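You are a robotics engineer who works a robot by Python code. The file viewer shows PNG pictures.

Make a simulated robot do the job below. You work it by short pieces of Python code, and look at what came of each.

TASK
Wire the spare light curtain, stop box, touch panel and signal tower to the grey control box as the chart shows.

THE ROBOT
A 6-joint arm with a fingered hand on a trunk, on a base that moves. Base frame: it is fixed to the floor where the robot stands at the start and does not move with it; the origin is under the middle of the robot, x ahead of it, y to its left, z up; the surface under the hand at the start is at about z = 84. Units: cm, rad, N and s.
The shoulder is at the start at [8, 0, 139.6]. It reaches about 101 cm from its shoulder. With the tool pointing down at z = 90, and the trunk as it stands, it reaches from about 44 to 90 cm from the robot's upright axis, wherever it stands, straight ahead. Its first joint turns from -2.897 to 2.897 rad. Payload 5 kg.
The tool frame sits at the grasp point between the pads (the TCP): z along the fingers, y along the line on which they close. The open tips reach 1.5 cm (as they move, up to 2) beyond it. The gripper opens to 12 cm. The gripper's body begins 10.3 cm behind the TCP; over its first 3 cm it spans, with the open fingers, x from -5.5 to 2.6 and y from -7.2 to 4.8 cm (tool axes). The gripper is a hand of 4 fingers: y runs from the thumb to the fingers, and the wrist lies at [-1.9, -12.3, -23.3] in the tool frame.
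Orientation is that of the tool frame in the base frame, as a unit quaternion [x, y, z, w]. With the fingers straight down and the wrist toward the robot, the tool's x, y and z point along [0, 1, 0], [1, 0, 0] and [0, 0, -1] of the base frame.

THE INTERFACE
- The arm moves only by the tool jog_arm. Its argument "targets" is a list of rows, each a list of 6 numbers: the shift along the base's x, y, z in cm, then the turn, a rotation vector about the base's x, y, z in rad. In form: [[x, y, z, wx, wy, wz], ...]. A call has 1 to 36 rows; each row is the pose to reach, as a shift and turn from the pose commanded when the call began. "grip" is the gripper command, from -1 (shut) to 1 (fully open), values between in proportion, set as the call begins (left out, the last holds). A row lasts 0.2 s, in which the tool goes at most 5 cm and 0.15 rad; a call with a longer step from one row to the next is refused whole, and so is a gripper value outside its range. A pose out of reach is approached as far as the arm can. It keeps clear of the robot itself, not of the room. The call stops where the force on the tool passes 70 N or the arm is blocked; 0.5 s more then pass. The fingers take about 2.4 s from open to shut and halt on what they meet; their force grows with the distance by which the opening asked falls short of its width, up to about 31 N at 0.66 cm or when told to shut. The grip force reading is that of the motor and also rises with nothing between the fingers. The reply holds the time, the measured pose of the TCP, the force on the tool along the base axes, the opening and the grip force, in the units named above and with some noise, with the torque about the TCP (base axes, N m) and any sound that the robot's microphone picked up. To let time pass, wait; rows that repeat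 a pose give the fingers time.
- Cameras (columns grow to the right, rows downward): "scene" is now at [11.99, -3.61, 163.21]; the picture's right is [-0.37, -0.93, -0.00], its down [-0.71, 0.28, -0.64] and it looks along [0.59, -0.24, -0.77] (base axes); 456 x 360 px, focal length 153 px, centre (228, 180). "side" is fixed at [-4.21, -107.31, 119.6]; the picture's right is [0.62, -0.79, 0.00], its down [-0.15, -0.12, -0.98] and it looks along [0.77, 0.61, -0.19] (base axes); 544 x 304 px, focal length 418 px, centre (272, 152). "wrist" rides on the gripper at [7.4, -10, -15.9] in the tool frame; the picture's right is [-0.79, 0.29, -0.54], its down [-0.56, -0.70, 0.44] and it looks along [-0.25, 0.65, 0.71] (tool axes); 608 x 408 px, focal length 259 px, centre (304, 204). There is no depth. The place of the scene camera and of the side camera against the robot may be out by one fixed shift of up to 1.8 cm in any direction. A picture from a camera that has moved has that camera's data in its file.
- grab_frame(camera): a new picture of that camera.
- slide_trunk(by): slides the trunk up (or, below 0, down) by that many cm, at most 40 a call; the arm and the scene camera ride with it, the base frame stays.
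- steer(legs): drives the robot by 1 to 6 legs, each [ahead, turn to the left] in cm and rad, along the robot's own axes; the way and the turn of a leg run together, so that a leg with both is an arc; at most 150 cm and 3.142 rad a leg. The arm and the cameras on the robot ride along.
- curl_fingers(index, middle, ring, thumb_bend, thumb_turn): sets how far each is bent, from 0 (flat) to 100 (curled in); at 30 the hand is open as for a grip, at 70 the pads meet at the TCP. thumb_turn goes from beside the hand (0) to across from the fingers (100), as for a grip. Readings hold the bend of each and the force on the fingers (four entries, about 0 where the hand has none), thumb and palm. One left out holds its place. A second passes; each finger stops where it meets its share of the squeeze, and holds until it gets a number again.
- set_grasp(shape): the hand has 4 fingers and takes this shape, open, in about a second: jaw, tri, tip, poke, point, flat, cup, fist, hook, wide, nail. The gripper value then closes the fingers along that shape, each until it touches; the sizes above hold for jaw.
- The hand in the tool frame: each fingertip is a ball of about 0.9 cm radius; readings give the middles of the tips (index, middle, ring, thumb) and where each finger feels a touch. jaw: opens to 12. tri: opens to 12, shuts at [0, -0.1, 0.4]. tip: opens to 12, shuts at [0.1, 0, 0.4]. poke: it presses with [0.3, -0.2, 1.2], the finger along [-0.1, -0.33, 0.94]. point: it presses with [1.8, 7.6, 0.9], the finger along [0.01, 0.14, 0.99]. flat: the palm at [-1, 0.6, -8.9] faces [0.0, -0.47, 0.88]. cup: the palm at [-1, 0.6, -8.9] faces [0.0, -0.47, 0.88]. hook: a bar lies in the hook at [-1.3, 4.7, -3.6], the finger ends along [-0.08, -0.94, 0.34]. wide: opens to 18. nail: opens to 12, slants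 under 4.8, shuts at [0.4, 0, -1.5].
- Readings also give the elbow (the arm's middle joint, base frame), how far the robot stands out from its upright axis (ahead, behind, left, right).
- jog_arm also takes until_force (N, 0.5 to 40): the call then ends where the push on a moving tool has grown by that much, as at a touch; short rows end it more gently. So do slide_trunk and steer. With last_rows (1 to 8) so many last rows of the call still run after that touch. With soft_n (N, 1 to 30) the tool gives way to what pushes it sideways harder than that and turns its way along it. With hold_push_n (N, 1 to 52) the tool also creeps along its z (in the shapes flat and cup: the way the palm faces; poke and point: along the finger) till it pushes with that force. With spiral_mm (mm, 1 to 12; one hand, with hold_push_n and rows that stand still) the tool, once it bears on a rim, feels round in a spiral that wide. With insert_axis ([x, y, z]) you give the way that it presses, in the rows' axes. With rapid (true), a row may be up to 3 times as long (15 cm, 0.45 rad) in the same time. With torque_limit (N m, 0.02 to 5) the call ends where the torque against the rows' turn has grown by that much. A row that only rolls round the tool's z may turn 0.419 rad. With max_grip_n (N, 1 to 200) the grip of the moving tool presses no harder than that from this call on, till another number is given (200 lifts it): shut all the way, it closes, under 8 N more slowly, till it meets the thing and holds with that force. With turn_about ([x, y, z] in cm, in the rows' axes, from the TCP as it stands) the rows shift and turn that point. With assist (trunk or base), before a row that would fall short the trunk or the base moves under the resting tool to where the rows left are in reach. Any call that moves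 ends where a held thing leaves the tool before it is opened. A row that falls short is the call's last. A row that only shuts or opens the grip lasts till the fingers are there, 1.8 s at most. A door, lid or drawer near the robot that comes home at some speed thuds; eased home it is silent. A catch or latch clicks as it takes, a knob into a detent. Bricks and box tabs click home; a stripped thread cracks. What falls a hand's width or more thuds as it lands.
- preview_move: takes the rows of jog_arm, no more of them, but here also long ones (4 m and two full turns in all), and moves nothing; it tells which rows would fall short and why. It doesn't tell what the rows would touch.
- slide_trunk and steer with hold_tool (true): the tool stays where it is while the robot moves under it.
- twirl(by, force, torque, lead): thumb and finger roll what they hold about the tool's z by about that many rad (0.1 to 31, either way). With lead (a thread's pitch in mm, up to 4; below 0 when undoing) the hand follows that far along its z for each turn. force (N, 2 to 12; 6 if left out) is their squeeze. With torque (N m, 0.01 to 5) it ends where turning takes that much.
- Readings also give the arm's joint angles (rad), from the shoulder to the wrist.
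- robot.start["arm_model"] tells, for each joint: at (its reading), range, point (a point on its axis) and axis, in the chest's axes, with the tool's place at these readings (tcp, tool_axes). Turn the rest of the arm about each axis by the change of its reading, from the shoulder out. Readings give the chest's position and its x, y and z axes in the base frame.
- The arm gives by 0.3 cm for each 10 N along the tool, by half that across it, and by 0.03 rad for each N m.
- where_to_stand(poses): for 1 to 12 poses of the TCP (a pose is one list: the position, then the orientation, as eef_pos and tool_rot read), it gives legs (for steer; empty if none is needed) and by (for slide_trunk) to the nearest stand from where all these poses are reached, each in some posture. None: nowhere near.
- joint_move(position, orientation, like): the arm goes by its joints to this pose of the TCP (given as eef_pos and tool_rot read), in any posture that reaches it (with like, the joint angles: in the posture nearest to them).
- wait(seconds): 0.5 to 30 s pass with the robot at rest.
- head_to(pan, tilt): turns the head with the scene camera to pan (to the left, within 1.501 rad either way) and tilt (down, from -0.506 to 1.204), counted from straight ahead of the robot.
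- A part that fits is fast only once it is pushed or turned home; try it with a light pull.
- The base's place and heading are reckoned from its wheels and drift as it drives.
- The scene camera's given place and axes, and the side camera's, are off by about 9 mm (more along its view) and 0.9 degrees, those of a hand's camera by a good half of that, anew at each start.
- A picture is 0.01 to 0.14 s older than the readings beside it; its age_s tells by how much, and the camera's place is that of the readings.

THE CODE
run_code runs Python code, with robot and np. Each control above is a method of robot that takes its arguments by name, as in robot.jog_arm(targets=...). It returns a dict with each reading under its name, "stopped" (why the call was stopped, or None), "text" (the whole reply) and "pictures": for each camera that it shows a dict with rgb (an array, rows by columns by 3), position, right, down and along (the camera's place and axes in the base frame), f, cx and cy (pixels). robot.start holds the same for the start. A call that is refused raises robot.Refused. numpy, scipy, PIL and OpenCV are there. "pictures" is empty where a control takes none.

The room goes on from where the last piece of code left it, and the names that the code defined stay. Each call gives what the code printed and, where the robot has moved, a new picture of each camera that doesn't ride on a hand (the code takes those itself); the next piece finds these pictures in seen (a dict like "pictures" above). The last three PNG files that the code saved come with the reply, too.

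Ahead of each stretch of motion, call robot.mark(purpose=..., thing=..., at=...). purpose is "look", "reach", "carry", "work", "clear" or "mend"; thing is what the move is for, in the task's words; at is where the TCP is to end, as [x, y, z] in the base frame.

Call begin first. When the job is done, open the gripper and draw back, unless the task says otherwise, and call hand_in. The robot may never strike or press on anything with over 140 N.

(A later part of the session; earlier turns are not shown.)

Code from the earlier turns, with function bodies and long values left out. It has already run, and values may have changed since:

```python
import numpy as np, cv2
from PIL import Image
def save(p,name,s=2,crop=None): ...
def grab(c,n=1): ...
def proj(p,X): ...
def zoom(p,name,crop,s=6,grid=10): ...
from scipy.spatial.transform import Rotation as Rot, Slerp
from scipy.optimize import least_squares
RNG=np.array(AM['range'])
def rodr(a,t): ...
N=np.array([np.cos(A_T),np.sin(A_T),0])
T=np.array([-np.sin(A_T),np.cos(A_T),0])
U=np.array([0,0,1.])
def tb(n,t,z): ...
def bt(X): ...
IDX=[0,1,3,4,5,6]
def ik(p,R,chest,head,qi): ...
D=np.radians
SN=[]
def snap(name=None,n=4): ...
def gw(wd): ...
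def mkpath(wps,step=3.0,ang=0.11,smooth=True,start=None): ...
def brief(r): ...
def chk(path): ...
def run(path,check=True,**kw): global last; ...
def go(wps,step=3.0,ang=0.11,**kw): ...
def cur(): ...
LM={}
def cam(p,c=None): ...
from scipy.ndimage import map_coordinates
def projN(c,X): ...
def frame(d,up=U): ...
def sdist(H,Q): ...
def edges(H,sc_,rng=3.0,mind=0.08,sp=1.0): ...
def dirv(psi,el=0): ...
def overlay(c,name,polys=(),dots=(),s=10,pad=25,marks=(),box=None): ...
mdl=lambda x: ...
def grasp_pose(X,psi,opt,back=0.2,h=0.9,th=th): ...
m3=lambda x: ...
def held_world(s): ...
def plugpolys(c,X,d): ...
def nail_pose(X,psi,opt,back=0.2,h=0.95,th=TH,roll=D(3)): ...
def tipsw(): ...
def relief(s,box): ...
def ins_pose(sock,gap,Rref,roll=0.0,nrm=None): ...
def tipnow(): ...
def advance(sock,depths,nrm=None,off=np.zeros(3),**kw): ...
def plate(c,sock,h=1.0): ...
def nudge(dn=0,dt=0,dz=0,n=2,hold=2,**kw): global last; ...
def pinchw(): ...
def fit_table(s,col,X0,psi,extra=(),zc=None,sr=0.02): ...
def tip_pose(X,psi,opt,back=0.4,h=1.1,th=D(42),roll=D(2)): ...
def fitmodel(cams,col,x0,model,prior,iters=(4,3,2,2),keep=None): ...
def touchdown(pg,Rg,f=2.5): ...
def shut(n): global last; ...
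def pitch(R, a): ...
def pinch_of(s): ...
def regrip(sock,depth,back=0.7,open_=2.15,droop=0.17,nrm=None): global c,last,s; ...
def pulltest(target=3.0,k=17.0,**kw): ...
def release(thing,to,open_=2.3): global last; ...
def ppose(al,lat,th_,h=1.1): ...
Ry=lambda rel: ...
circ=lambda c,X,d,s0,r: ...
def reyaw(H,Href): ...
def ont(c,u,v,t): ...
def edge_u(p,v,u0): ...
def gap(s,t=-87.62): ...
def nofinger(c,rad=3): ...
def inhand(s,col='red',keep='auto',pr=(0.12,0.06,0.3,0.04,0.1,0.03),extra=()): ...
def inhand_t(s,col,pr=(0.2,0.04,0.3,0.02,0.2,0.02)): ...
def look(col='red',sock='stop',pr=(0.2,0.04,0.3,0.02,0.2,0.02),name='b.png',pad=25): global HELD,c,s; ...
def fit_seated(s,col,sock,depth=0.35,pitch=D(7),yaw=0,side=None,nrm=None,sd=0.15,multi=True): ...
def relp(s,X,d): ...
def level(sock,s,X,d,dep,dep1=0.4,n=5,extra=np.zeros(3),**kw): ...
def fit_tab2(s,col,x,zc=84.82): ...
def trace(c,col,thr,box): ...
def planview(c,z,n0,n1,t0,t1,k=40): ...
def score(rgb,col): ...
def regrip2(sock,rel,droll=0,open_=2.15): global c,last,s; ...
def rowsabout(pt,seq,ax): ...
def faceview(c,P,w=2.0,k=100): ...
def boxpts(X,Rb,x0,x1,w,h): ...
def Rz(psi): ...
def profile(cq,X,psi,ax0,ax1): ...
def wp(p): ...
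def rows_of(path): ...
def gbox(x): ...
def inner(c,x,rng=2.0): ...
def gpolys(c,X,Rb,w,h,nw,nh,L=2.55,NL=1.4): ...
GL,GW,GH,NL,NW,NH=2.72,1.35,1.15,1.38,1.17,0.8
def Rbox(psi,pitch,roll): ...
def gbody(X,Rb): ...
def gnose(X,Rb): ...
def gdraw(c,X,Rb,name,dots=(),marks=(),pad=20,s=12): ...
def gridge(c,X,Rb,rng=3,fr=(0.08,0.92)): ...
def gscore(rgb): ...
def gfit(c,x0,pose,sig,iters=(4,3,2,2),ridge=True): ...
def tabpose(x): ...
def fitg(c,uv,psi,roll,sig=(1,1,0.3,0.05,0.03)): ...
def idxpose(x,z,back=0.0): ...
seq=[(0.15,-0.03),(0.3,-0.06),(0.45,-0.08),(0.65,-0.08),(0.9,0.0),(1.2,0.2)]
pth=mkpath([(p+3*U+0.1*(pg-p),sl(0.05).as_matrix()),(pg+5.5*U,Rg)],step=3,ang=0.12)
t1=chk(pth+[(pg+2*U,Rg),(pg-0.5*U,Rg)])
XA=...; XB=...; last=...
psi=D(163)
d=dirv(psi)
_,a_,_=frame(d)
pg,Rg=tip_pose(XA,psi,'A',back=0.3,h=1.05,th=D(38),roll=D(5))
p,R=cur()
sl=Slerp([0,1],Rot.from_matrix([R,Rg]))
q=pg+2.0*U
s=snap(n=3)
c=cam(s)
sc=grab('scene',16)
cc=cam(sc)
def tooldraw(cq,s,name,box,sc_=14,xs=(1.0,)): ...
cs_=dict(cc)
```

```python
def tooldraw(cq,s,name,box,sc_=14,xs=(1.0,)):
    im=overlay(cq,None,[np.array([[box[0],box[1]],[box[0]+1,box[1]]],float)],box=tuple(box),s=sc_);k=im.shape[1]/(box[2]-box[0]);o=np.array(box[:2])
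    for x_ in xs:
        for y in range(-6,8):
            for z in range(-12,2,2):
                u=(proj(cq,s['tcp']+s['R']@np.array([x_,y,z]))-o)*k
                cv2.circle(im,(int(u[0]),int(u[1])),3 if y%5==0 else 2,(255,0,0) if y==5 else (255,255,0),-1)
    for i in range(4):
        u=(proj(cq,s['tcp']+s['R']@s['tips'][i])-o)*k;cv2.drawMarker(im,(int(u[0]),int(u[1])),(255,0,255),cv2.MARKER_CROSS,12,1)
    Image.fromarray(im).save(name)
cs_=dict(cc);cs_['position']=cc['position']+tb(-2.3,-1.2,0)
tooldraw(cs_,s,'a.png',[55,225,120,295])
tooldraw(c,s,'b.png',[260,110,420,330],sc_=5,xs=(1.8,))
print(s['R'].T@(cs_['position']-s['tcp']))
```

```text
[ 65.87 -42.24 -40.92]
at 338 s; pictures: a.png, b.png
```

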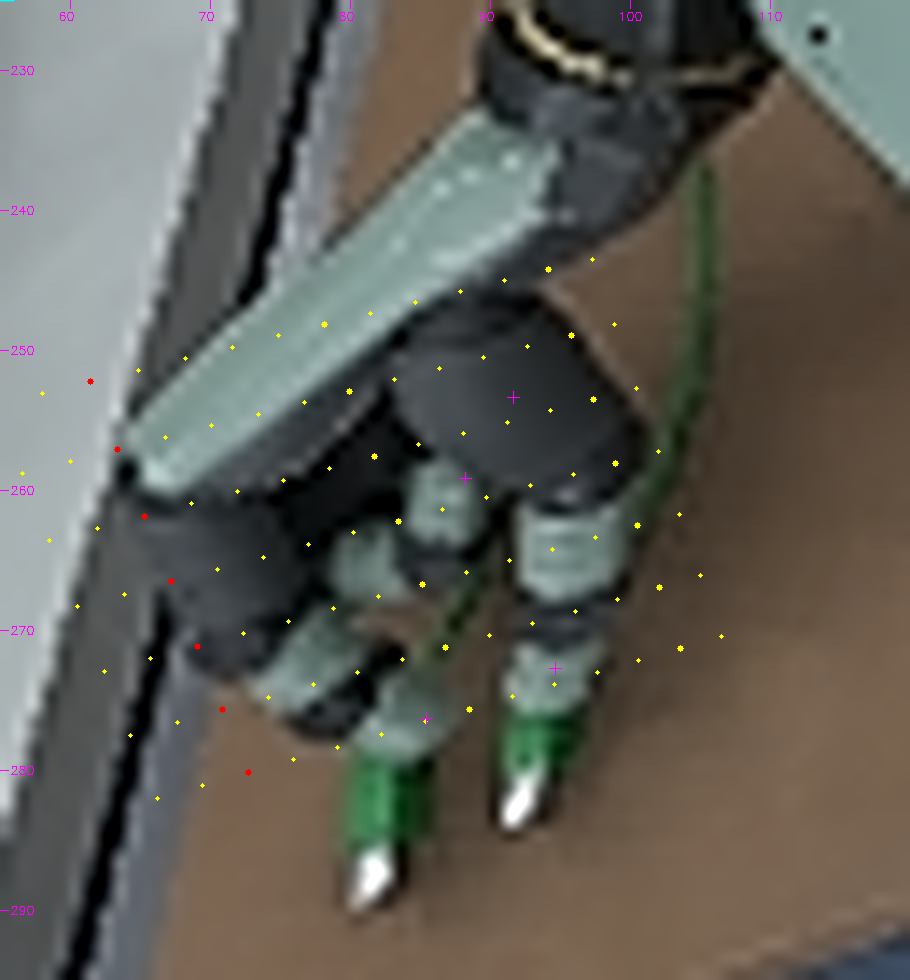

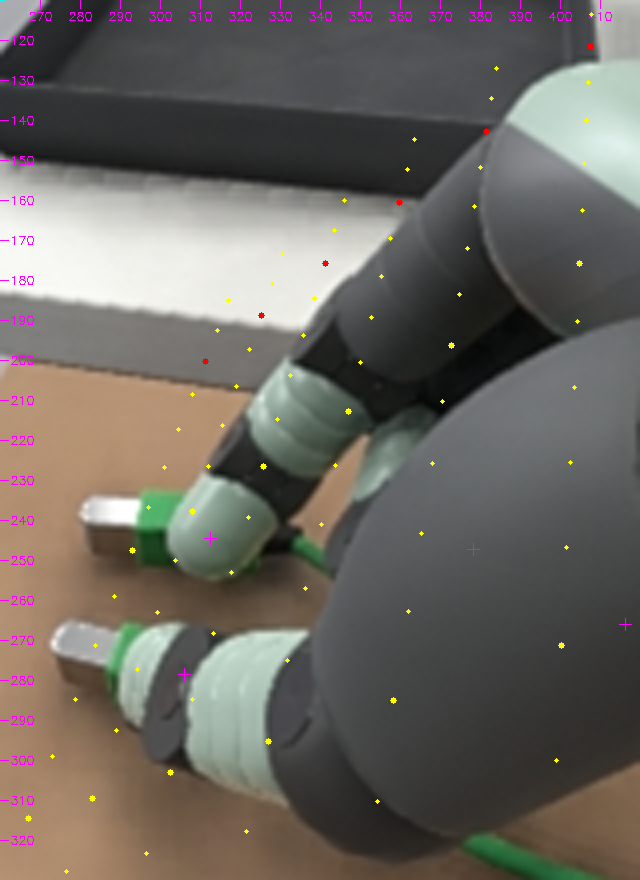

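```python
xA,XA1,RA,EA=fitg(c,XA,psi,D(90),sig=(0.3,0.3,0.03,0.02,0.03))
XA=0.5*(XA+XA1)
pg,Rg=tip_pose(XA,psi,'A',back=0.35,h=1.02,th=D(38),roll=D(4.5))
robot.mark(purpose="reach",thing="green lead, first plug",at=list(map(float,pg)))
touchdown(pg,Rg,f=3)
s=snap(n=2);c=cam(s)
xA,XA1,RA,EA=fitg(c,XA,psi,D(90),sig=(0.3,0.3,0.05,0.02,0.03))
ya,up,e=relp(s,XA1,RA[:,0]);gdraw(c,XA1,RA,'a.png',EA,pad=35)
```

```text
[56.51 17.16 84.83] [162.98  89.93] 0.25 17
t 339.6 stopped stopped in row 6: the force on the tool changed by as much as was asked; the commanded pose now lies on the row's line, as far along as the tool got tcp(tab) [57.07 17.28 85.66] F(tab) [-0.59 -0.88  1.1 ] M [-0.03, 0.03, 0.01] w 1.9 gf 0.0 ff [0.1, 0.0, 0.1, 0.1, 1.3, 0.1]
    fingertips: [[0.15, 1.81, 0.49], [-1.18, -0.37, -5.47], [-3.26, -0.76, -6.54], [0.07, -1.85, 0.24]]
    touch: [-, -, -, [-0.68, -2.09, 1.43]]
    joints allow a turn about the tool's z of: [1.396, -1.047]
    stopped in row 6: the force on the tool changed by as much as was asked; the commanded pose now lies on the row's line, as far along as the tool got
err [-0.05 -0.03  0.35] [array([56.75, 18.98, 85.61]), array([56.83, 15.32, 85.47])]
[56.5  17.12 84.84] [163.66  89.12] 0.40 45
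pinch rel plug: axial -0.28 thumbward -0.09 up 0.69
at 340 s; pictures: scene, side, a.png
```

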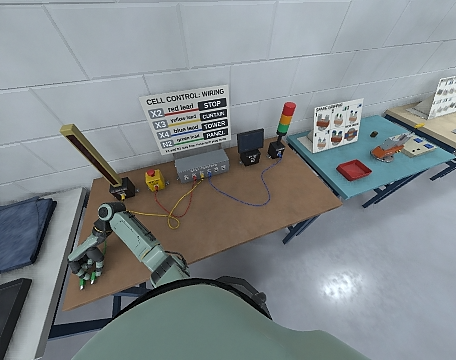

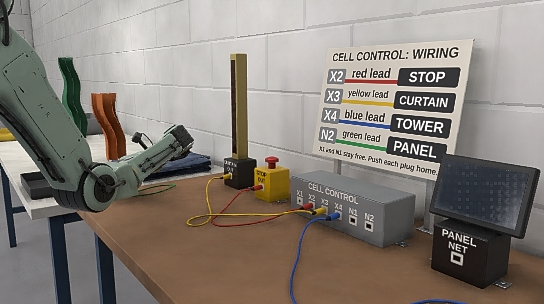

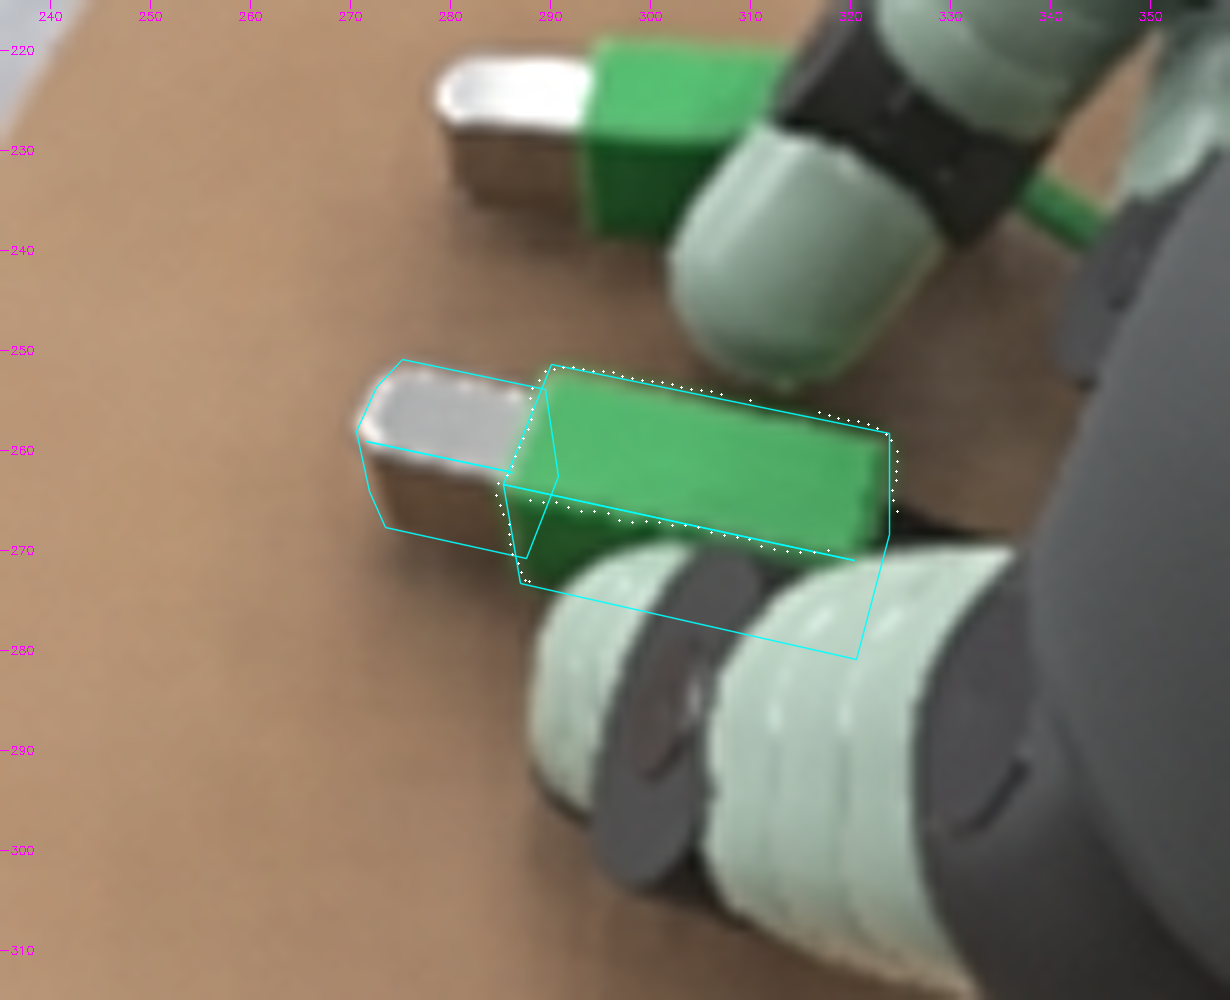

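```python
p,R=cur();th_=p+R@np.array(last['fingertips'][3])
def rollpose(ang,sh,dz):
    R2=rodr(d,ang)@R;return th_+sh*a_+dz*U-R2@R.T@(th_-p),R2
print('index dz for +7deg',(rollpose(D(7),0,0)[0]+rollpose(D(7),0,0)[1]@np.array(last['fingertips'][0])-(p+R@np.array(last['fingertips'][0])))[2])
path=[rollpose(D(2),0.15,0.0),rollpose(D(4),0.3,-0.02),rollpose(D(6),0.38,-0.05),rollpose(D(7),0.4,-0.1),rollpose(D(7.5),0.4,-0.15)]
run(path,until_force=3.5);print(tipsw())
shut(10)
s=snap(n=2);c=cam(s)
xA,XA1,RA,EA=fitg(c,XA+0.4*a_,psi,D(95),sig=(0.5,0.5,0.1,0.15,0.05))
ya,up,e=relp(s,XA1,RA[:,0]);gdraw(c,XA1,RA,'a.png',EA,pad=35)
sc=grab('scene',8);zoom(sc,'b.png',(65,250,115,298),18,grid=0)
```

```text
index dz for +7deg -0.44716889187499476
t 341.2 stopped stopped in row 5: the force on the tool changed by as much as was asked; the commanded pose now lies on the row's line, as far along as the tool got tcp(tab) [56.91 16.88 85.58] F(tab) [-0.51 -0.03  1.5 ] M [0.0, -0.01, 0.0] w 1.99 gf 0.0 ff [0.1, 0.1, 0.0, 0.1, 1.4, 0.1]
    fingertips: [[0.15, 1.83, 0.45], [-1.18, -0.37, -5.47], [-3.26, -0.76, -6.54], [-0.06, -2.18, 0.4]]
    touch: [-, -, -, [-0.86, -2.45, 1.43]]
    joints allow a turn about the tool's z of: [1.222, -0.873]
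    stopped in row 5: the force on the tool changed by as much as was asked; the commanded pose now lies on the row's line, as far along as the tool got
[array([56.62, 18.63, 85.31]), array([56.67, 14.62, 85.39])]
t 341.9 stopped None tcp(tab) [56.91 16.87 85.59] F(tab) [0.48 0.13 1.3 ] M [-0.02, 0.03, 0.0] w 0.44 gf 5.9 ff [1.7, 0.0, 0.0, 0.0, 2.2, 0.0]
    mean force: [-0.07, -0.19, 1.12]
    fingertips: [[0.18, 1.25, 0.59], [-1.18, -0.37, -5.47], [-3.26, -0.76, -6.54], [0.04, -1.52, 0.38]]
    touch: [[0.05, 0.57, 0.62], -, -, [-0.12, -1.03, 0.65]]
    joints allow a turn about the tool's z of: [1.222, -0.873]
[array([56.5 , 18.04, 85.25]), array([56.64, 15.27, 85.44])]
[56.34 16.84 84.85] [166.93  87.9 ] 0.33 30
pinch rel plug: axial -0.22 thumbward 0.22 up 0.48
at 342 s; pictures: scene, side, a.png, b.png
```

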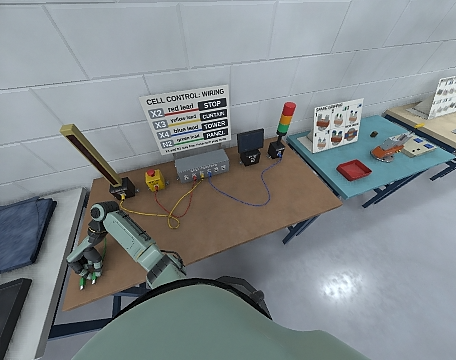

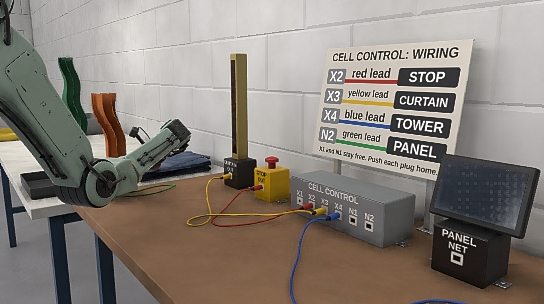

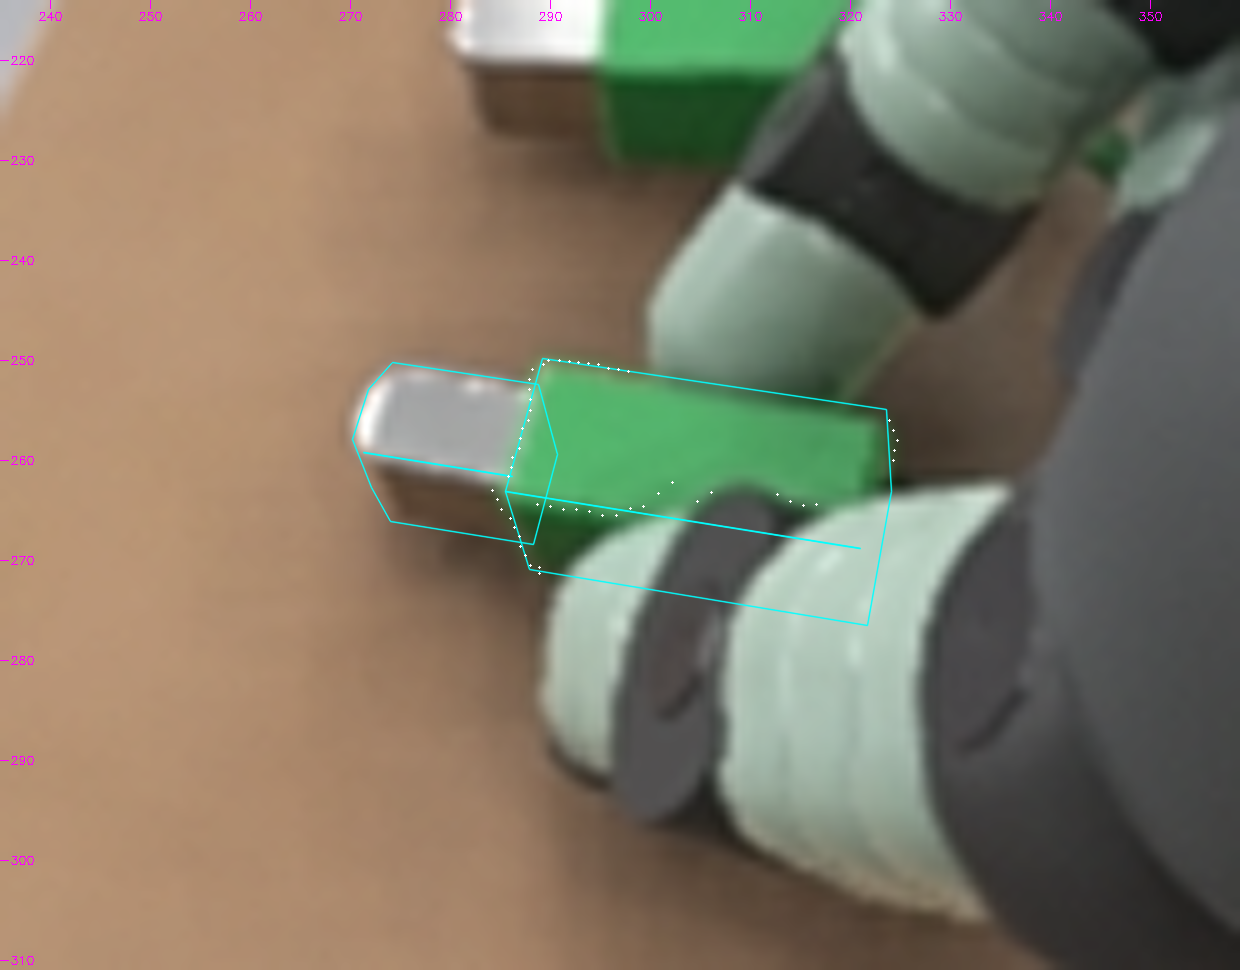

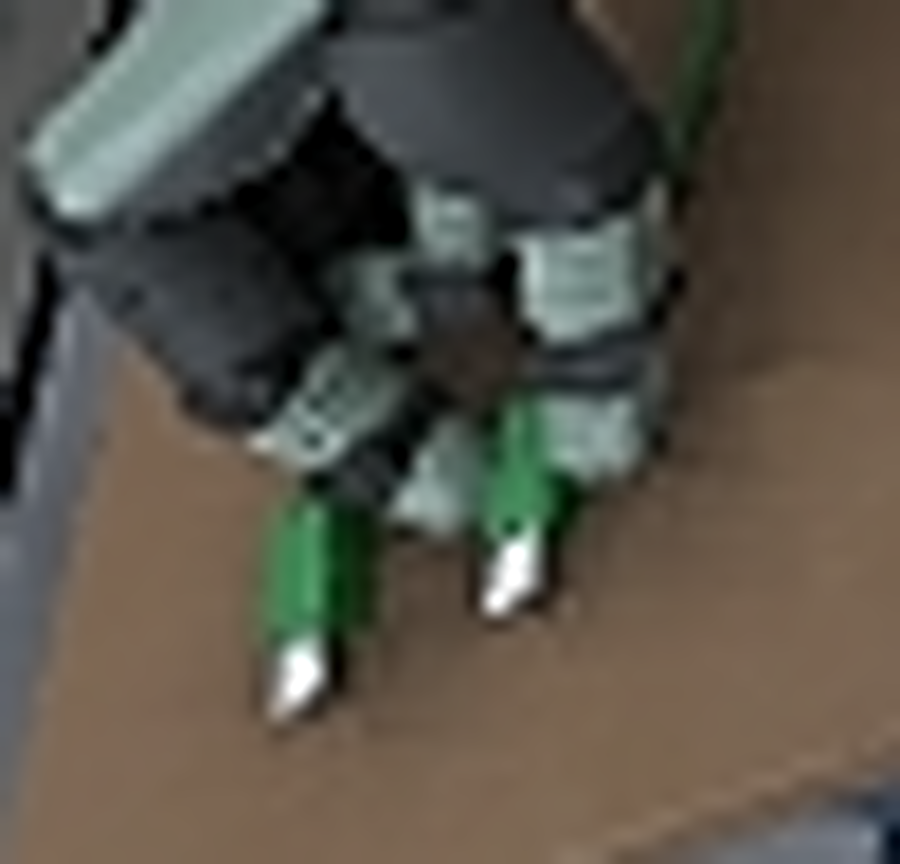

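```python
GCT=np.array([0.1,-0.1,0.45])
HG={'c':s['R'].T@(XA1-s['tcp']),'R':s['R'].T@Rbox(xA[2]-D(2),0,D(93))};print(HG)
def sockR(roll=D(-5),pitch=D(8),yaw=0): return rodr(U,yaw)@rodr(T,pitch)@rodr(N,roll)@np.column_stack([N,-T,-U])
def gpose(tip,Rb):
    R=Rb@HG['R'].T;return tip-R@(HG['c']+(GL/2+NL)*HG['R'][:,0]),R
def carryR(head,roll): return Rbox(D(head-15.1),0,D(93+roll))@HG['R'].T
p,R=cur()
pi,Ri=gpose(LM['N2']-3.0*N+0.8*U,sockR())
def gwps(p,R): return [(p+tb(0.3,-0.3,3),R),(tb(61,8,96),carryR(135,0)),(tb(62,-12,96),carryR(65,5)),(tb(62,-35,95),carryR(15,35)),(tb(64,-50,94),carryR(0,62)),(tb(77,-50,91.5),rodr(N,D(-5))@Ri),(pi,Ri)]
pth=mkpath(gwps(p,R),step=4,ang=0.13);print(len(pth),chk(pth));print(chk(pth+[(pi+4.5*N-1*U,Ri)]))
q=np.array(last['joint angles']);ch=np.array(last['chest position'])
for pp,RR in pth[::3]+[(pi+4.5*N-1*U,Ri)]:
    q,e_,pts=ik(pp,RR,ch,-0.233,q);print(np.round(q,2),'%.2f'%e_,bt(pp),bt(pts[3]),bt(pts[5]),'cam',bt(pp+RR@np.array([7.4,-10,-15.9])))
cs_=dict(cam(sc));cs_['position']=cs_['position']+tb(-2.3,-1.2,0)
im=planview(cs_,84.5,46,96,-92,28,k=10).copy()
for t_ in range(-90,30,10): cv2.putText(im,str(t_),((28-t_)*10-10,495),0,0.4,(255,255,255),1);cv2.line(im,((28-t_)*10,470),((28-t_)*10,480),(255,255,255),1)
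for n_ in range(50,96,10): cv2.putText(im,str(n_),(1170,(96-n_)*10+4),0,0.4,(255,255,255),1)
Image.fromarray(im).save('a.png')
```

```text
{'c': array([-0.  ,  0.07,  1.01]), 'R': array([[ 0.78,  0.62,  0.02],
       [-0.04,  0.01,  1.  ],
       [ 0.62, -0.78,  0.03]])}
41 would fall short: row 16, 17, 18, 19, 20, 21, 22, 23, 24, 25, 26, 27, 28, 29, 30, 31, 32, 33 (row 16: joint 3 at its end (1 is at the shoulder); short by 0.8 cm and 0.052 rad; another posture of the arm reaches the last pose; with assist the robot looks for a place from which the rows are in reach)
would fall short: row 16, 17, 18, 19, 20, 21, 22, 23, 24, 25, 26, 27, 28, 29, 30, 31, 32, 33 (row 16: joint 3 at its end (1 is at the shoulder); short by 3.0 cm and 0.175 rad; another posture of the arm reaches the last pose; with assist the robot looks for a place from which the rows are in reach)
[-0.54  0.48  0.    1.42  0.9  -1.86 -0.42] 0.00 [57.25 16.39 87.87] [ 44.73 -13.87  98.09] [ 72.77   4.28 105.49] cam [ 60.94   7.   105.36]
[-0.47  0.38  0.    1.67  0.9  -1.83 -0.19] 0.00 [58.44 13.81 90.97] [ 42.56 -16.96  96.08] [ 70.52  -1.73 108.59] cam [ 59.71   3.81 108.46]
[-0.39  0.29  0.    1.91  0.84 -1.79  0.03] 0.00 [59.76 10.81 93.57] [ 39.94 -19.7   94.44] [ 67.12  -7.44 111.19] cam [ 58.25   0.84 111.06]
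[-0.32  0.19  0.    2.13  0.74 -1.75  0.25] 0.00 [60.97  7.22 95.85] [ 36.83 -21.97  93.14] [ 62.61 -12.39 113.48] cam [ 56.61  -1.84 113.36]
[-0.25  0.05  0.    2.33  0.59 -1.7   0.45] 0.00 [61.31  1.89 96.  ] [ 31.62 -24.39  91.9 ] [ 56.93 -17.19 113.75] cam [ 54.68  -5.26 113.68]
[-0.19 -0.09  0.    2.49  0.4  -1.65  0.65] 0.00 [61.6  -3.95 96.  ] [ 26.21 -25.93  91.49] [ 51.32 -20.31 114.03] cam [ 53.37  -8.34 113.91]
[-0.14 -0.18  0.    2.57  0.19 -1.61  0.87] 1.37 [ 61.9  -10.11  96.  ] [ 22.59 -26.58  91.64] [ 48.32 -22.02 113.71] cam [ 53.16 -11.18 114.16]
[ 0.11 -0.19  0.    2.57  0.25 -1.69  1.02] 2.71 [ 62.   -18.06  95.74] [ 22.03 -25.64  91.68] [ 48.35 -27.81 113.42] cam [ 55.02 -18.36 114.68]
[ 0.4  -0.14  0.    2.57  0.32 -1.88  1.19] 1.98 [ 62.   -26.63  95.36] [ 24.39 -25.34  91.52] [ 47.88 -34.38 114.69] cam [ 57.27 -28.06 114.94]
[ 0.59 -0.08  0.    2.56  0.31 -2.01  1.38] 0.42 [ 62.1  -34.92  94.99] [ 26.46 -26.24  91.49] [ 46.76 -39.   115.89] cam [ 59.11 -38.09 114.7 ]
[ 0.9   0.04  0.    2.31  0.6  -2.01  1.47] 1.81 [ 63.2  -43.98  94.4 ] [ 29.49 -30.09  91.84] [ 46.79 -50.78 112.88] cam [ 60.07 -52.11 112.62]
[ 0.98  0.2   0.    2.01  0.74 -2.01  1.62] 2.07 [ 66.7  -49.93  93.48] [ 33.   -35.64  93.26] [ 50.29 -59.64 110.44] cam [ 63.4  -61.81 109.47]
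[ 0.85  0.4   0.    1.67  0.75 -2.01  1.77] 0.71 [ 75.02 -50.    91.87] [ 39.31 -40.2   96.41] [ 60.91 -63.37 109.31] cam [ 72.79 -64.36 105.89]
[ 0.77  0.57  0.    1.32  0.76 -1.89  1.78] 0.00 [ 82.87 -49.92  90.16] [ 44.66 -42.79 100.09] [ 69.51 -65.25 107.03] cam [ 80.85 -65.61 102.7 ]
[ 0.7   0.73  0.    0.96  0.75 -1.72  1.71] 0.00 [ 89.93 -49.89  88.57] [ 49.67 -44.53 104.65] [ 76.57 -65.65 105.03] cam [ 87.92 -65.9  100.7 ]
at 342 s; pictures: scene, side, a.png
```

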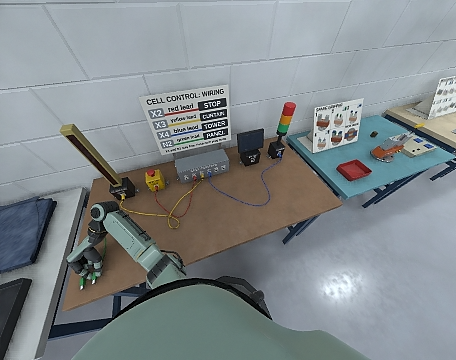

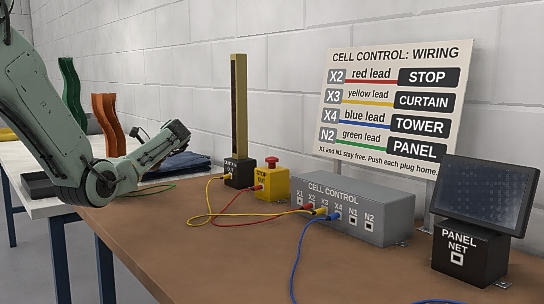

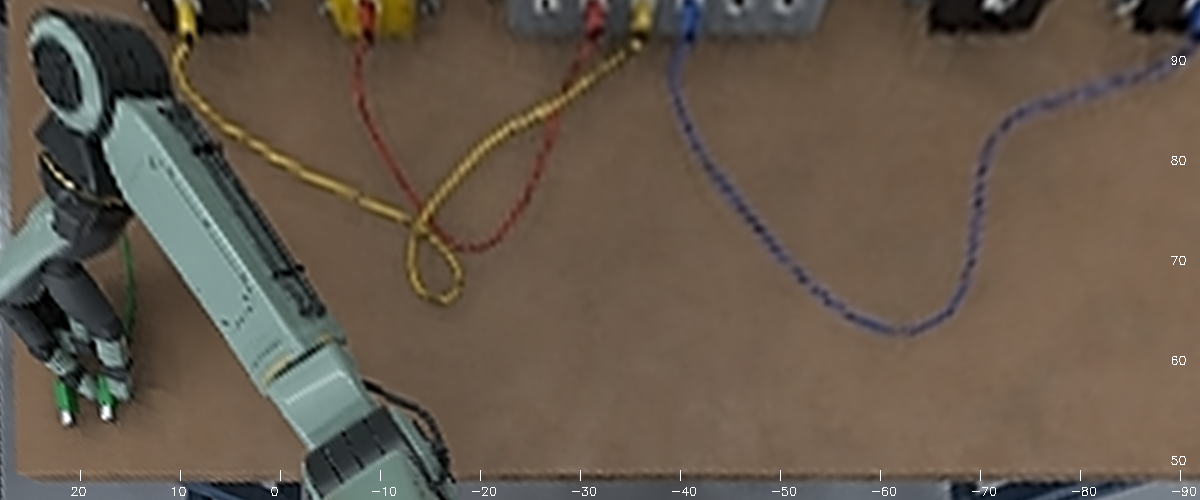

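```python
print(RNG[IDX].T)
ch=np.array(last['chest position'])
def feas(pp,RR,q0,ch=ch):
    q,e_,pts=ik(pp,RR,ch,-0.233,q0);m=min((q[IDX]-RNG[IDX,0]).min(),(RNG[IDX,1]-q[IDX]).min());return e_<0.02 and m>0.02 and q[1]>-0.22,q
for z in (92,97):
  print('z',z)
  for t_ in (-10,-25,-40,-55):
    out=[]
    for hd in (130,100,70,40,10):
        best=None
        for rl in (-15,0,20):
            q0=np.array([-(t_+20)/60,0,0,2.3,0.5,-1.7,1.5-hd/70])
            for n_ in range(54,74,2):
                ok,q=feas(tb(n_,t_,z),carryR(hd,rl),q0)
                if ok:
                    if best is None or n_<best[0]: best=(n_,rl)
                    break
        out.append((hd,best))
    print(t_,out)
```

```text
[[-2.86 -1.15  0.03 -2.86 -2.01 -3.  ]
 [ 2.86  2.16  2.57  2.86  2.01  3.  ]]
z 92
-10 [(130, None), (100, None), (70, None), (40, None), (10, None)]
-25 [(130, None), (100, None), (70, None), (40, None), (10, None)]
-40 [(130, None), (100, None), (70, None), (40, None), (10, None)]
-55 [(130, (64, -15)), (100, (70, 20)), (70, None), (40, None), (10, None)]
z 97
-10 [(130, None), (100, None), (70, None), (40, None), (10, None)]
-25 [(130, None), (100, None), (70, None), (40, None), (10, None)]
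-40 [(130, None), (100, None), (70, None), (40, None), (10, None)]
-55 [(130, (66, -15)), (100, (68, 20)), (70, None), (40, None), (10, None)]
at 342 s; pictures: none, as the robot has not moved
```

```python
for n_,t_,hd,rl in [(62,-4,90,0),(66,-10,100,0),(70,-25,70,0),(66,-40,100,0)]:
    q0=np.array([-(t_+20)/60,0,0,2.3,0.5,-1.7,1.5-hd/70])
    q,e_,pts=ik(tb(n_,t_,95),carryR(hd,rl),ch,-0.233,q0);print(q,e_)
```

```text
[-1.01 -0.74  0.    2.57  0.92 -1.37  1.01] 12.94620836264374
[-0.77 -0.68  0.    2.57  0.96 -1.49  0.72] 8.584997937376666
[-0.18 -0.69  0.    2.57  0.9  -1.42  1.25] 10.05741541055266
[ 0.38 -0.58  0.    2.57  1.05 -1.76  0.41] 0.9895127517927488
at 342 s; pictures: none, as the robot has not moved
```

```python
am=robot.start['arm_model'];print(type(am),list(am.keys()) if isinstance(am,dict) else am)
js=am['joints'] if isinstance(am,dict) and 'joints' in am else None
q0=np.array([j['at'] for j in js]) if js else np.array(am['at'])
print(q0)
p,R=cur();q,e_,pts=ik(p,R,ch,-0.233,np.array(last['joint angles']));print(q,last['joint angles'],e_)
for z in (92,97):
  print('z',z)
  for t_ in (-10,-25,-40,-55):
    out=[]
    for hd in (130,100,70,40,10):
        best=None
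        for rl in (-15,0,20):
            qi=np.array([-(t_+20)/60,0,0,2.3,0.5,-1.7,1.5-hd/70])
            for n_ in range(54,74,2):
                ok,q=feas(tb(n_,t_,z),carryR(hd,rl),qi)
                if ok:
                    if best is None or n_<best[0]: best=(n_,rl)
                    break
        out.append((hd,best))
    print(t_,out)
```

```text
<class 'dict'> ['at', 'range', 'point', 'axis', 'slides', 'tcp', 'tool_axes']
[ 0.78  0.89  0.    1.64  0.48 -1.99 -0.46]
[-0.55  0.47  0.    1.37  0.89 -1.82 -0.46] [-0.552, 0.468, 0.0, 1.374, 0.89, -1.812, -0.464] 5.027924695826026e-14
z 92
-10 [(130, (54, -15)), (100, (54, 20)), (70, (60, 20)), (40, (62, 20)), (10, (66, -15))]
-25 [(130, (66, -15)), (100, (54, 0)), (70, (56, 20)), (40, (64, 20)), (10, (66, -15))]
-40 [(130, None), (100, (60, -15)), (70, (54, 0)), (40, (54, 20)), (10, (62, 20))]
-55 [(130, None), (100, (64, -15)), (70, (54, -15)), (40, (54, -15)), (10, (54, 20))]
z 97
-10 [(130, (54, -15)), (100, (60, 0)), (70, (64, 20)), (40, (64, -15)), (10, (68, -15))]
-25 [(130, (70, -15)), (100, (56, -15)), (70, (66, 0)), (40, (68, 20)), (10, (64, -15))]
-40 [(130, None), (100, (62, -15)), (70, (54, -15)), (40, (66, 0)), (10, (66, 20))]
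-55 [(130, None), (100, (66, -15)), (70, (54, -15)), (40, (54, -15)), (10, (56, 20))]
at 342 s; pictures: none, as the robot has not moved
```

```python
def held_g(s): return s['tcp']+s['R']@HG['c'],s['R']@HG['R']
def inhand_g(s,sig=(0.3,0.3,0.06,0.1,0.12,0.1),name='b.png',marks=(),iters=(4,3,2,2),pad=25):
    """shift along plug, along its wide axis, along the pinch; turn about plug axis, wide axis, pinch axis"""
    global HG
    c=cam(s);X0,Rb0=held_g(s)
    pose=lambda x:(X0+Rb0@x[:3],Rb0@Rot.from_rotvec(x[3:]).as_matrix())
    x,Es,e,n_=gfit(c,np.zeros(6),pose,np.array(sig),iters=iters)
    X,Rb=pose(x);HG={'c':s['R'].T@(X-s['tcp']),'R':s['R'].T@Rb}
    print('inhand shift',x[:3],'turn',np.degrees(x[3:]),'res %.2f'%e,n_,'pinch in plug',Rb.T@(pinch_of(s)-X))
    if name: gdraw(c,X,Rb,name,Es,marks=marks,pad=pad)
    return X,Rb,n_
p,R=cur()
pi,Ri=gpose(LM['N2']-3.0*N+1.0*U,sockR())
def gwps(): return [(tb(58.5,9,93),carryR(150,3)),(tb(58,-10,93),carryR(113,8)),(tb(57.5,-25,93),carryR(92,5)),(tb(57.5,-40,93),carryR(58,0)),(tb(59,-54,93),carryR(20,10)),(tb(69,-54,92.5),carryR(2,42)),(tb(78,-51.5,91.3),rodr(N,D(-10))@Ri),(pi,Ri)]
lift=[(p+0.5*U,R),(p+1.5*U,R),(p+2.8*U,R)]
pth=mkpath(gwps(),step=4.2,ang=0.13,start=lift[-1]);t1=chk(lift+pth);print(len(pth),t1)
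if 'every' in t1:
    robot.mark(purpose="carry",thing="green lead, first plug to N2",at=list(map(float,pi)))
    run(lift,check=False)
    s=snap(n=2);X,Rb,n_=inhand_g(s,name='a.png')
    e=Rb.T@(pinch_of(s)-X)
    if n_>20 and e[1]<0.68 and last['grasp_force']>3:
        go(gwps(),step=4.2,ang=0.13)
        s=snap(n=2);c=cam(s);save(s,'c.png',2)
        X,Rb,n_=inhand_g(s,sig=(0.3,0.3,0.06,0.1,0.12,0.3),marks=[proj(c,LM['N2'])])
```

```text
41 every row is in reach
t 343.0 stopped None tcp(tab) [56.98 16.91 88.27] F(tab) [-0.23  0.46 -1.  ] M [-0.02, 0.02, 0.0] w 0.86 gf 4.8 ff [3.8, 0.0, 0.0, 0.1, 3.9, 0.1]
    fingertips: [[0.21, 1.32, 0.54], [-1.25, -0.34, -6.63], [-3.31, -0.62, -7.39], [0.01, -1.51, 0.31]]
    touch: [[0.01, 0.57, 0.51], -, -, [0.1, -0.55, 0.27]]
    joints allow a turn about the tool's z of: [1.047, -0.698]
inhand shift [-0.09  0.2   0.01] turn [-0.44  6.42 -4.16] res 0.29 36 pinch in plug [-0.18  0.32 -0.2 ]
t 352.4 stopped None tcp(tab) [ 85.49 -49.75  89.79] F(tab) [-0.26 -0.59 -0.4 ] M [0.0, -0.02, -0.01] w 0.72 gf 5.1 ff [8.4, 0.0, 0.1, 0.0, 8.2, 0.1]
    fingertips: [[0.24, 1.07, 0.49], [-1.16, -0.28, -6.92], [-3.3, -0.5, -7.74], [0.06, -1.42, 0.29]]
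    touch: [[0.24, 0.59, 0.48], -, -, [0.14, -0.65, 0.44]]
    joints allow a turn about the tool's z of: [0.698, -2.443]
inhand shift [ 0.09 -0.18 -0.01] turn [0.05 1.02 2.13] res 0.26 32 pinch in plug [-0.23  0.57 -0.27]
at 352 s; pictures: scene, side, a.png, c.png, b.png
```

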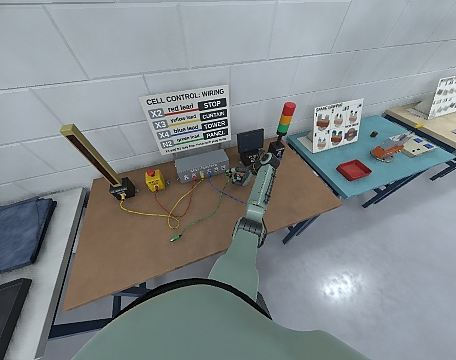

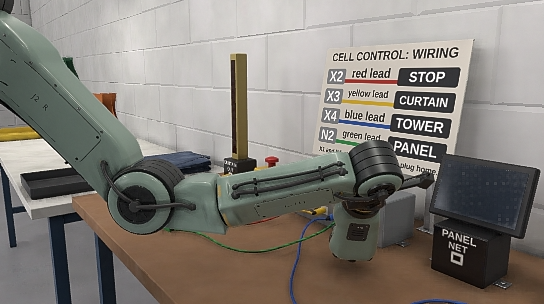

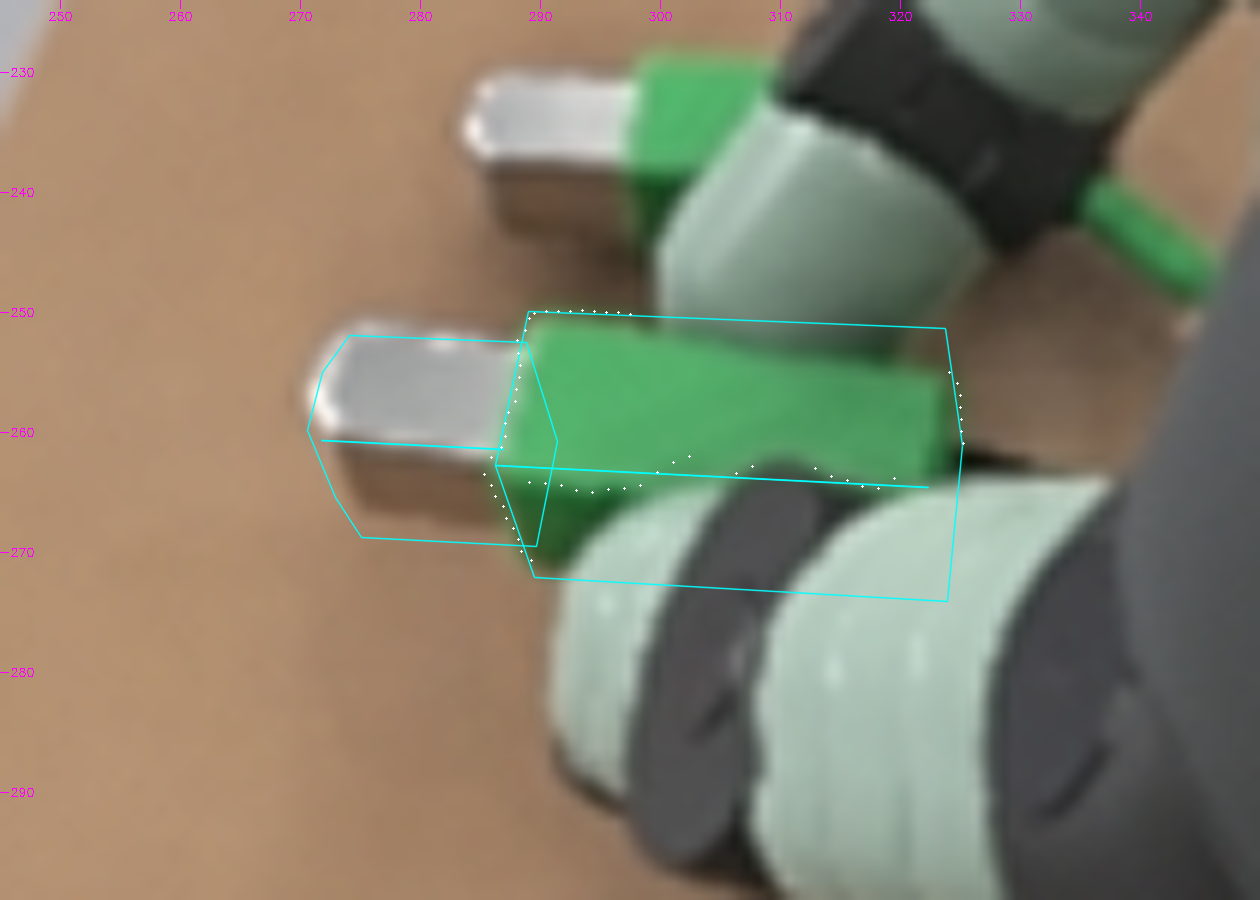

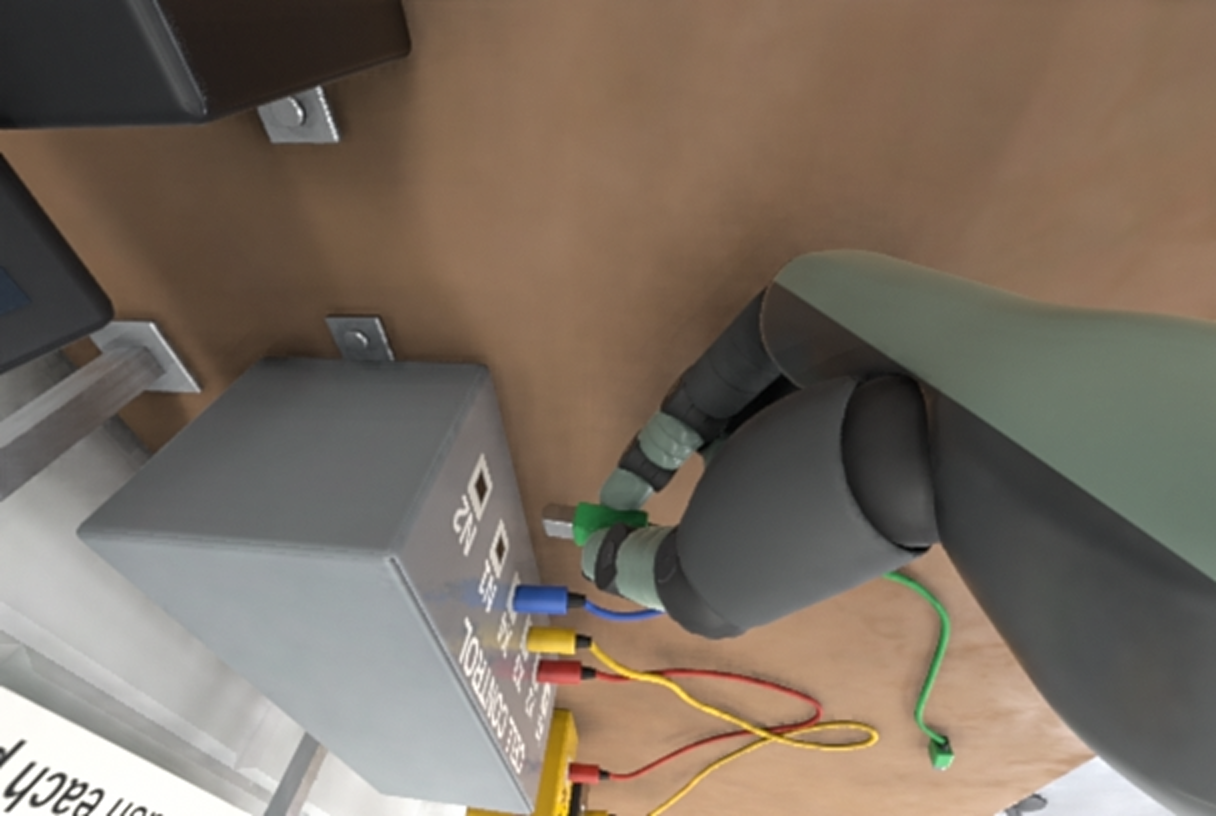

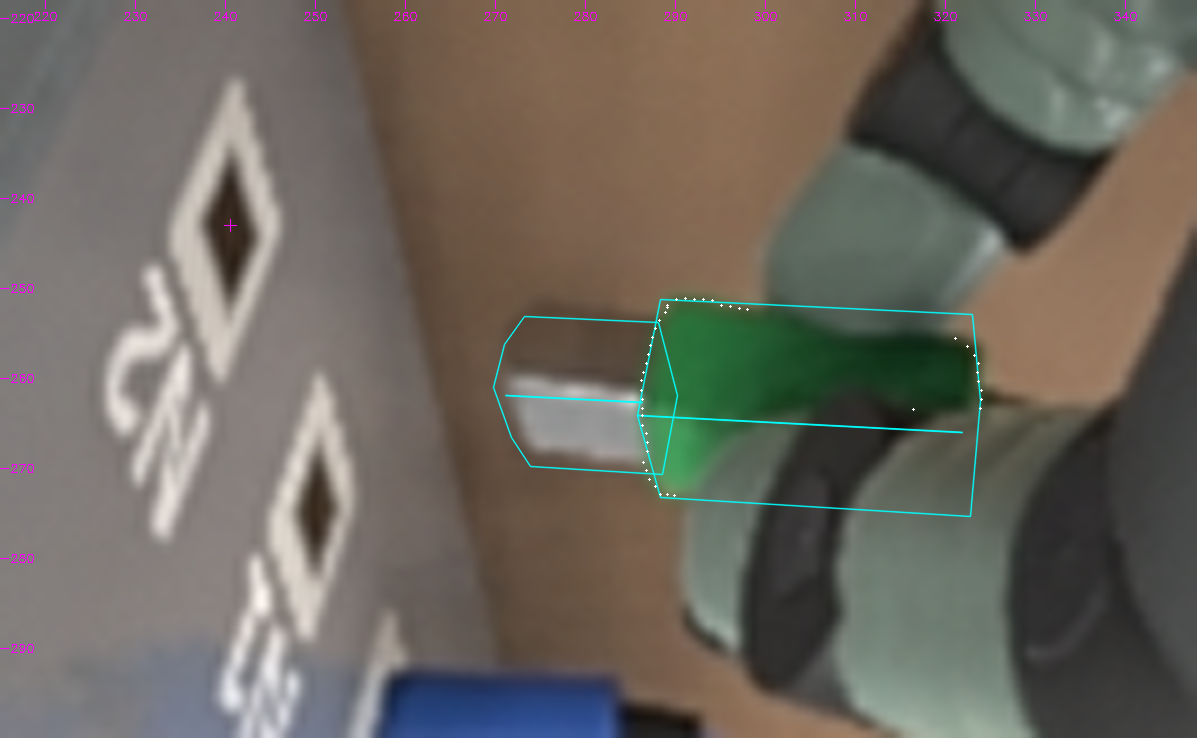

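```python
def lineedge(img,a,b,sign,rng=2.5,fr=(0.15,0.85),n=12,thr=10):
    tg=(b-a)/np.linalg.norm(b-a);nn=np.array([-tg[1],tg[0]])
    nn*=np.sign(nn[1]) if abs(nn[1])>abs(nn[0]) else np.sign(nn[0])
    o=np.arange(-rng-1.5,rng+1.51,0.1);out=[]
    for f in np.linspace(*fr,n):
        Lp=a+(b-a)*f+o[:,None]*nn;vv=sign*map_coordinates(img,[Lp[:,1]-.5,Lp[:,0]-.5],order=1)
        dv=vv[30:]-vv[:-30];i=np.argmax(dv)
        if dv[i]<thr: continue
        mid=(vv[i]+vv[i+30])/2;out.append(Lp[i+np.argmax(vv[i:i+31]>mid)])
    return np.array(out).reshape(-1,2)
def gl(X,Rb):
    P=lambda a,b,c_:X+Rb@np.array([a,b,c_]);L=GL/2;w=GW/2;h=GH/2;nw=NW/2;nh=NH/2
    return {'top':(P(L,w,h),P(-L,w,h)),'ridge':(P(L,w,-h),P(-L,w,-h)),'bot':(P(L,-w,-h),P(-L,-w,-h)),
            'f1':(P(L,w,h),P(L,w,-h)),'f2':(P(L,w,-h),P(L,-w,-h)),'back':(P(-L,w,h),P(-L,w,-h)),
            'ntop':(P(L+NL-0.2,nw,nh),P(L,nw,nh)),'nridge':(P(L+NL-0.2,nw,-nh),P(L,nw,-nh)),'nbot':(P(L+NL-0.2,-nw,-nh),P(L,-nw,-nh))}
def gfit2(s,feats,sig,name='b.png',marks=(),its=(3,2,1.5),upd=True,pad=20):
    global HG
    c=cam(s);X0,Rb0=held_g(s);rgb=c['rgb'].astype(float)
    IM={'g':rgb[...,1]-np.maximum(rgb[...,0],rgb[...,2]),'l':rgb[...,2],'G':rgb[...,1]}
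    pose=lambda x:(X0+Rb0@x[:3],Rb0@Rot.from_rotvec(x[3:]).as_matrix());x=np.zeros(6)
    for rng in its:
        Ls=gl(*pose(x));Es=[lineedge(IM[im],*projN(c,np.array(Ls[k])),sg,rng,fr,n,thr=6) for k,im,sg,fr,n in feats]
        def raw(y):
            Ls=gl(*pose(y));o=[]
            for (k,*_),E in zip(feats,Es):
                a,b=projN(c,np.array(Ls[k]));tg=(b-a)/np.linalg.norm(b-a);o.append((E-a)@np.array([-tg[1],tg[0]]))
            return np.concatenate(o)
        x=least_squares(lambda y:(lambda r_:np.r_[np.sign(r_)*np.sqrt(np.log1p(r_**2)),2*y/np.array(sig)])(raw(y)/0.6),x,x_scale='jac').x
    X,Rb=pose(x)
    if upd: HG={'c':s['R'].T@(X-s['tcp']),'R':s['R'].T@Rb}
    print('shift',x[:3],'turn',np.degrees(x[3:]),'res %.2f'%np.median(np.abs(raw(x))),'pinch in plug',Rb.T@(pinch_of(s)-X))
    if name: gdraw(c,X,Rb,name,Es,marks=marks,pad=pad)
    return X,Rb
def greport(X,Rb,sock):
    d=Rb[:,0];print('tip-sock',bt(X+(GL/2+NL)*d-LM[sock]),'yaw %.1f nose-down %.1f roll %.1f'%(np.degrees(np.arctan2(d@T,d@N)),-np.degrees(np.arcsin(d[2])),np.degrees(np.arcsin(-Rb[2,1]))))
s1=SN[-2];s0=SN[-3]
HG={'c':s0['R'].T@(XA1-s0['tcp']),'R':s0['R'].T@Rbox(xA[2],0,D(90))}
F_up=[('top','g',1,(0.05,0.92),24),('ridge','G',-1,(0.03,0.2),6),('f1','g',1,(0.15,0.85),8),('f2','g',1,(0.15,0.85),6),('back','g',-1,(0.15,0.6),6),('ntop','l',1,(0.1,0.85),10),('nridge','l',-1,(0.1,0.85),10)]
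F_rl=[('top','g',1,(0.05,0.92),24),('f1','g',1,(0.15,0.85),8),('f2','g',1,(0.15,0.85),6),('back','g',-1,(0.15,0.6),6),('nridge','l',1,(0.1,0.85),10),('nbot','l',-1,(0.1,0.85),10)]
X,Rb=gfit2(s1,F_up,(0.3,0.15,0.1,0.08,0.08,0.1),name='a.png');print(HG)
s=SN[-1];c=cam(s)
X,Rb=gfit2(s,F_rl,(0.3,0.15,0.05,0.08,0.08,0.15),marks=[proj(c,LM['N2'])]);print(HG);greport(X,Rb,'N2')
print('pinch line',bt(s['R']@(s['tips'][0]-s['tips'][3]))/2.5)
```

```text
shift [-0.05  0.02 -0.03] turn [-3.04  1.18  1.35] res 0.21 pinch in plug [-0.19  0.53 -0.1 ]
{'c': array([-0.04,  0.04,  0.96]), 'R': array([[ 0.79,  0.59,  0.13],
       [-0.09, -0.09,  0.99],
       [ 0.6 , -0.8 , -0.02]])}
shift [ 0.04 -0.15 -0.04] turn [ 4.91 -0.13  2.53] res 0.30 pinch in plug [-0.18  0.73 -0.2 ]
{'c': array([-0.1 ,  0.01,  1.1 ]), 'R': array([[ 0.82,  0.57,  0.08],
       [-0.09, -0.01,  1.  ],
       [ 0.57, -0.82,  0.05]])}
tip-sock [-3.02 -0.04  1.43] yaw -3.3 nose-down 4.3 roll -6.3
pinch line [-0.07 -0.08 -1.  ]
at 352 s; pictures: a.png, b.png
```

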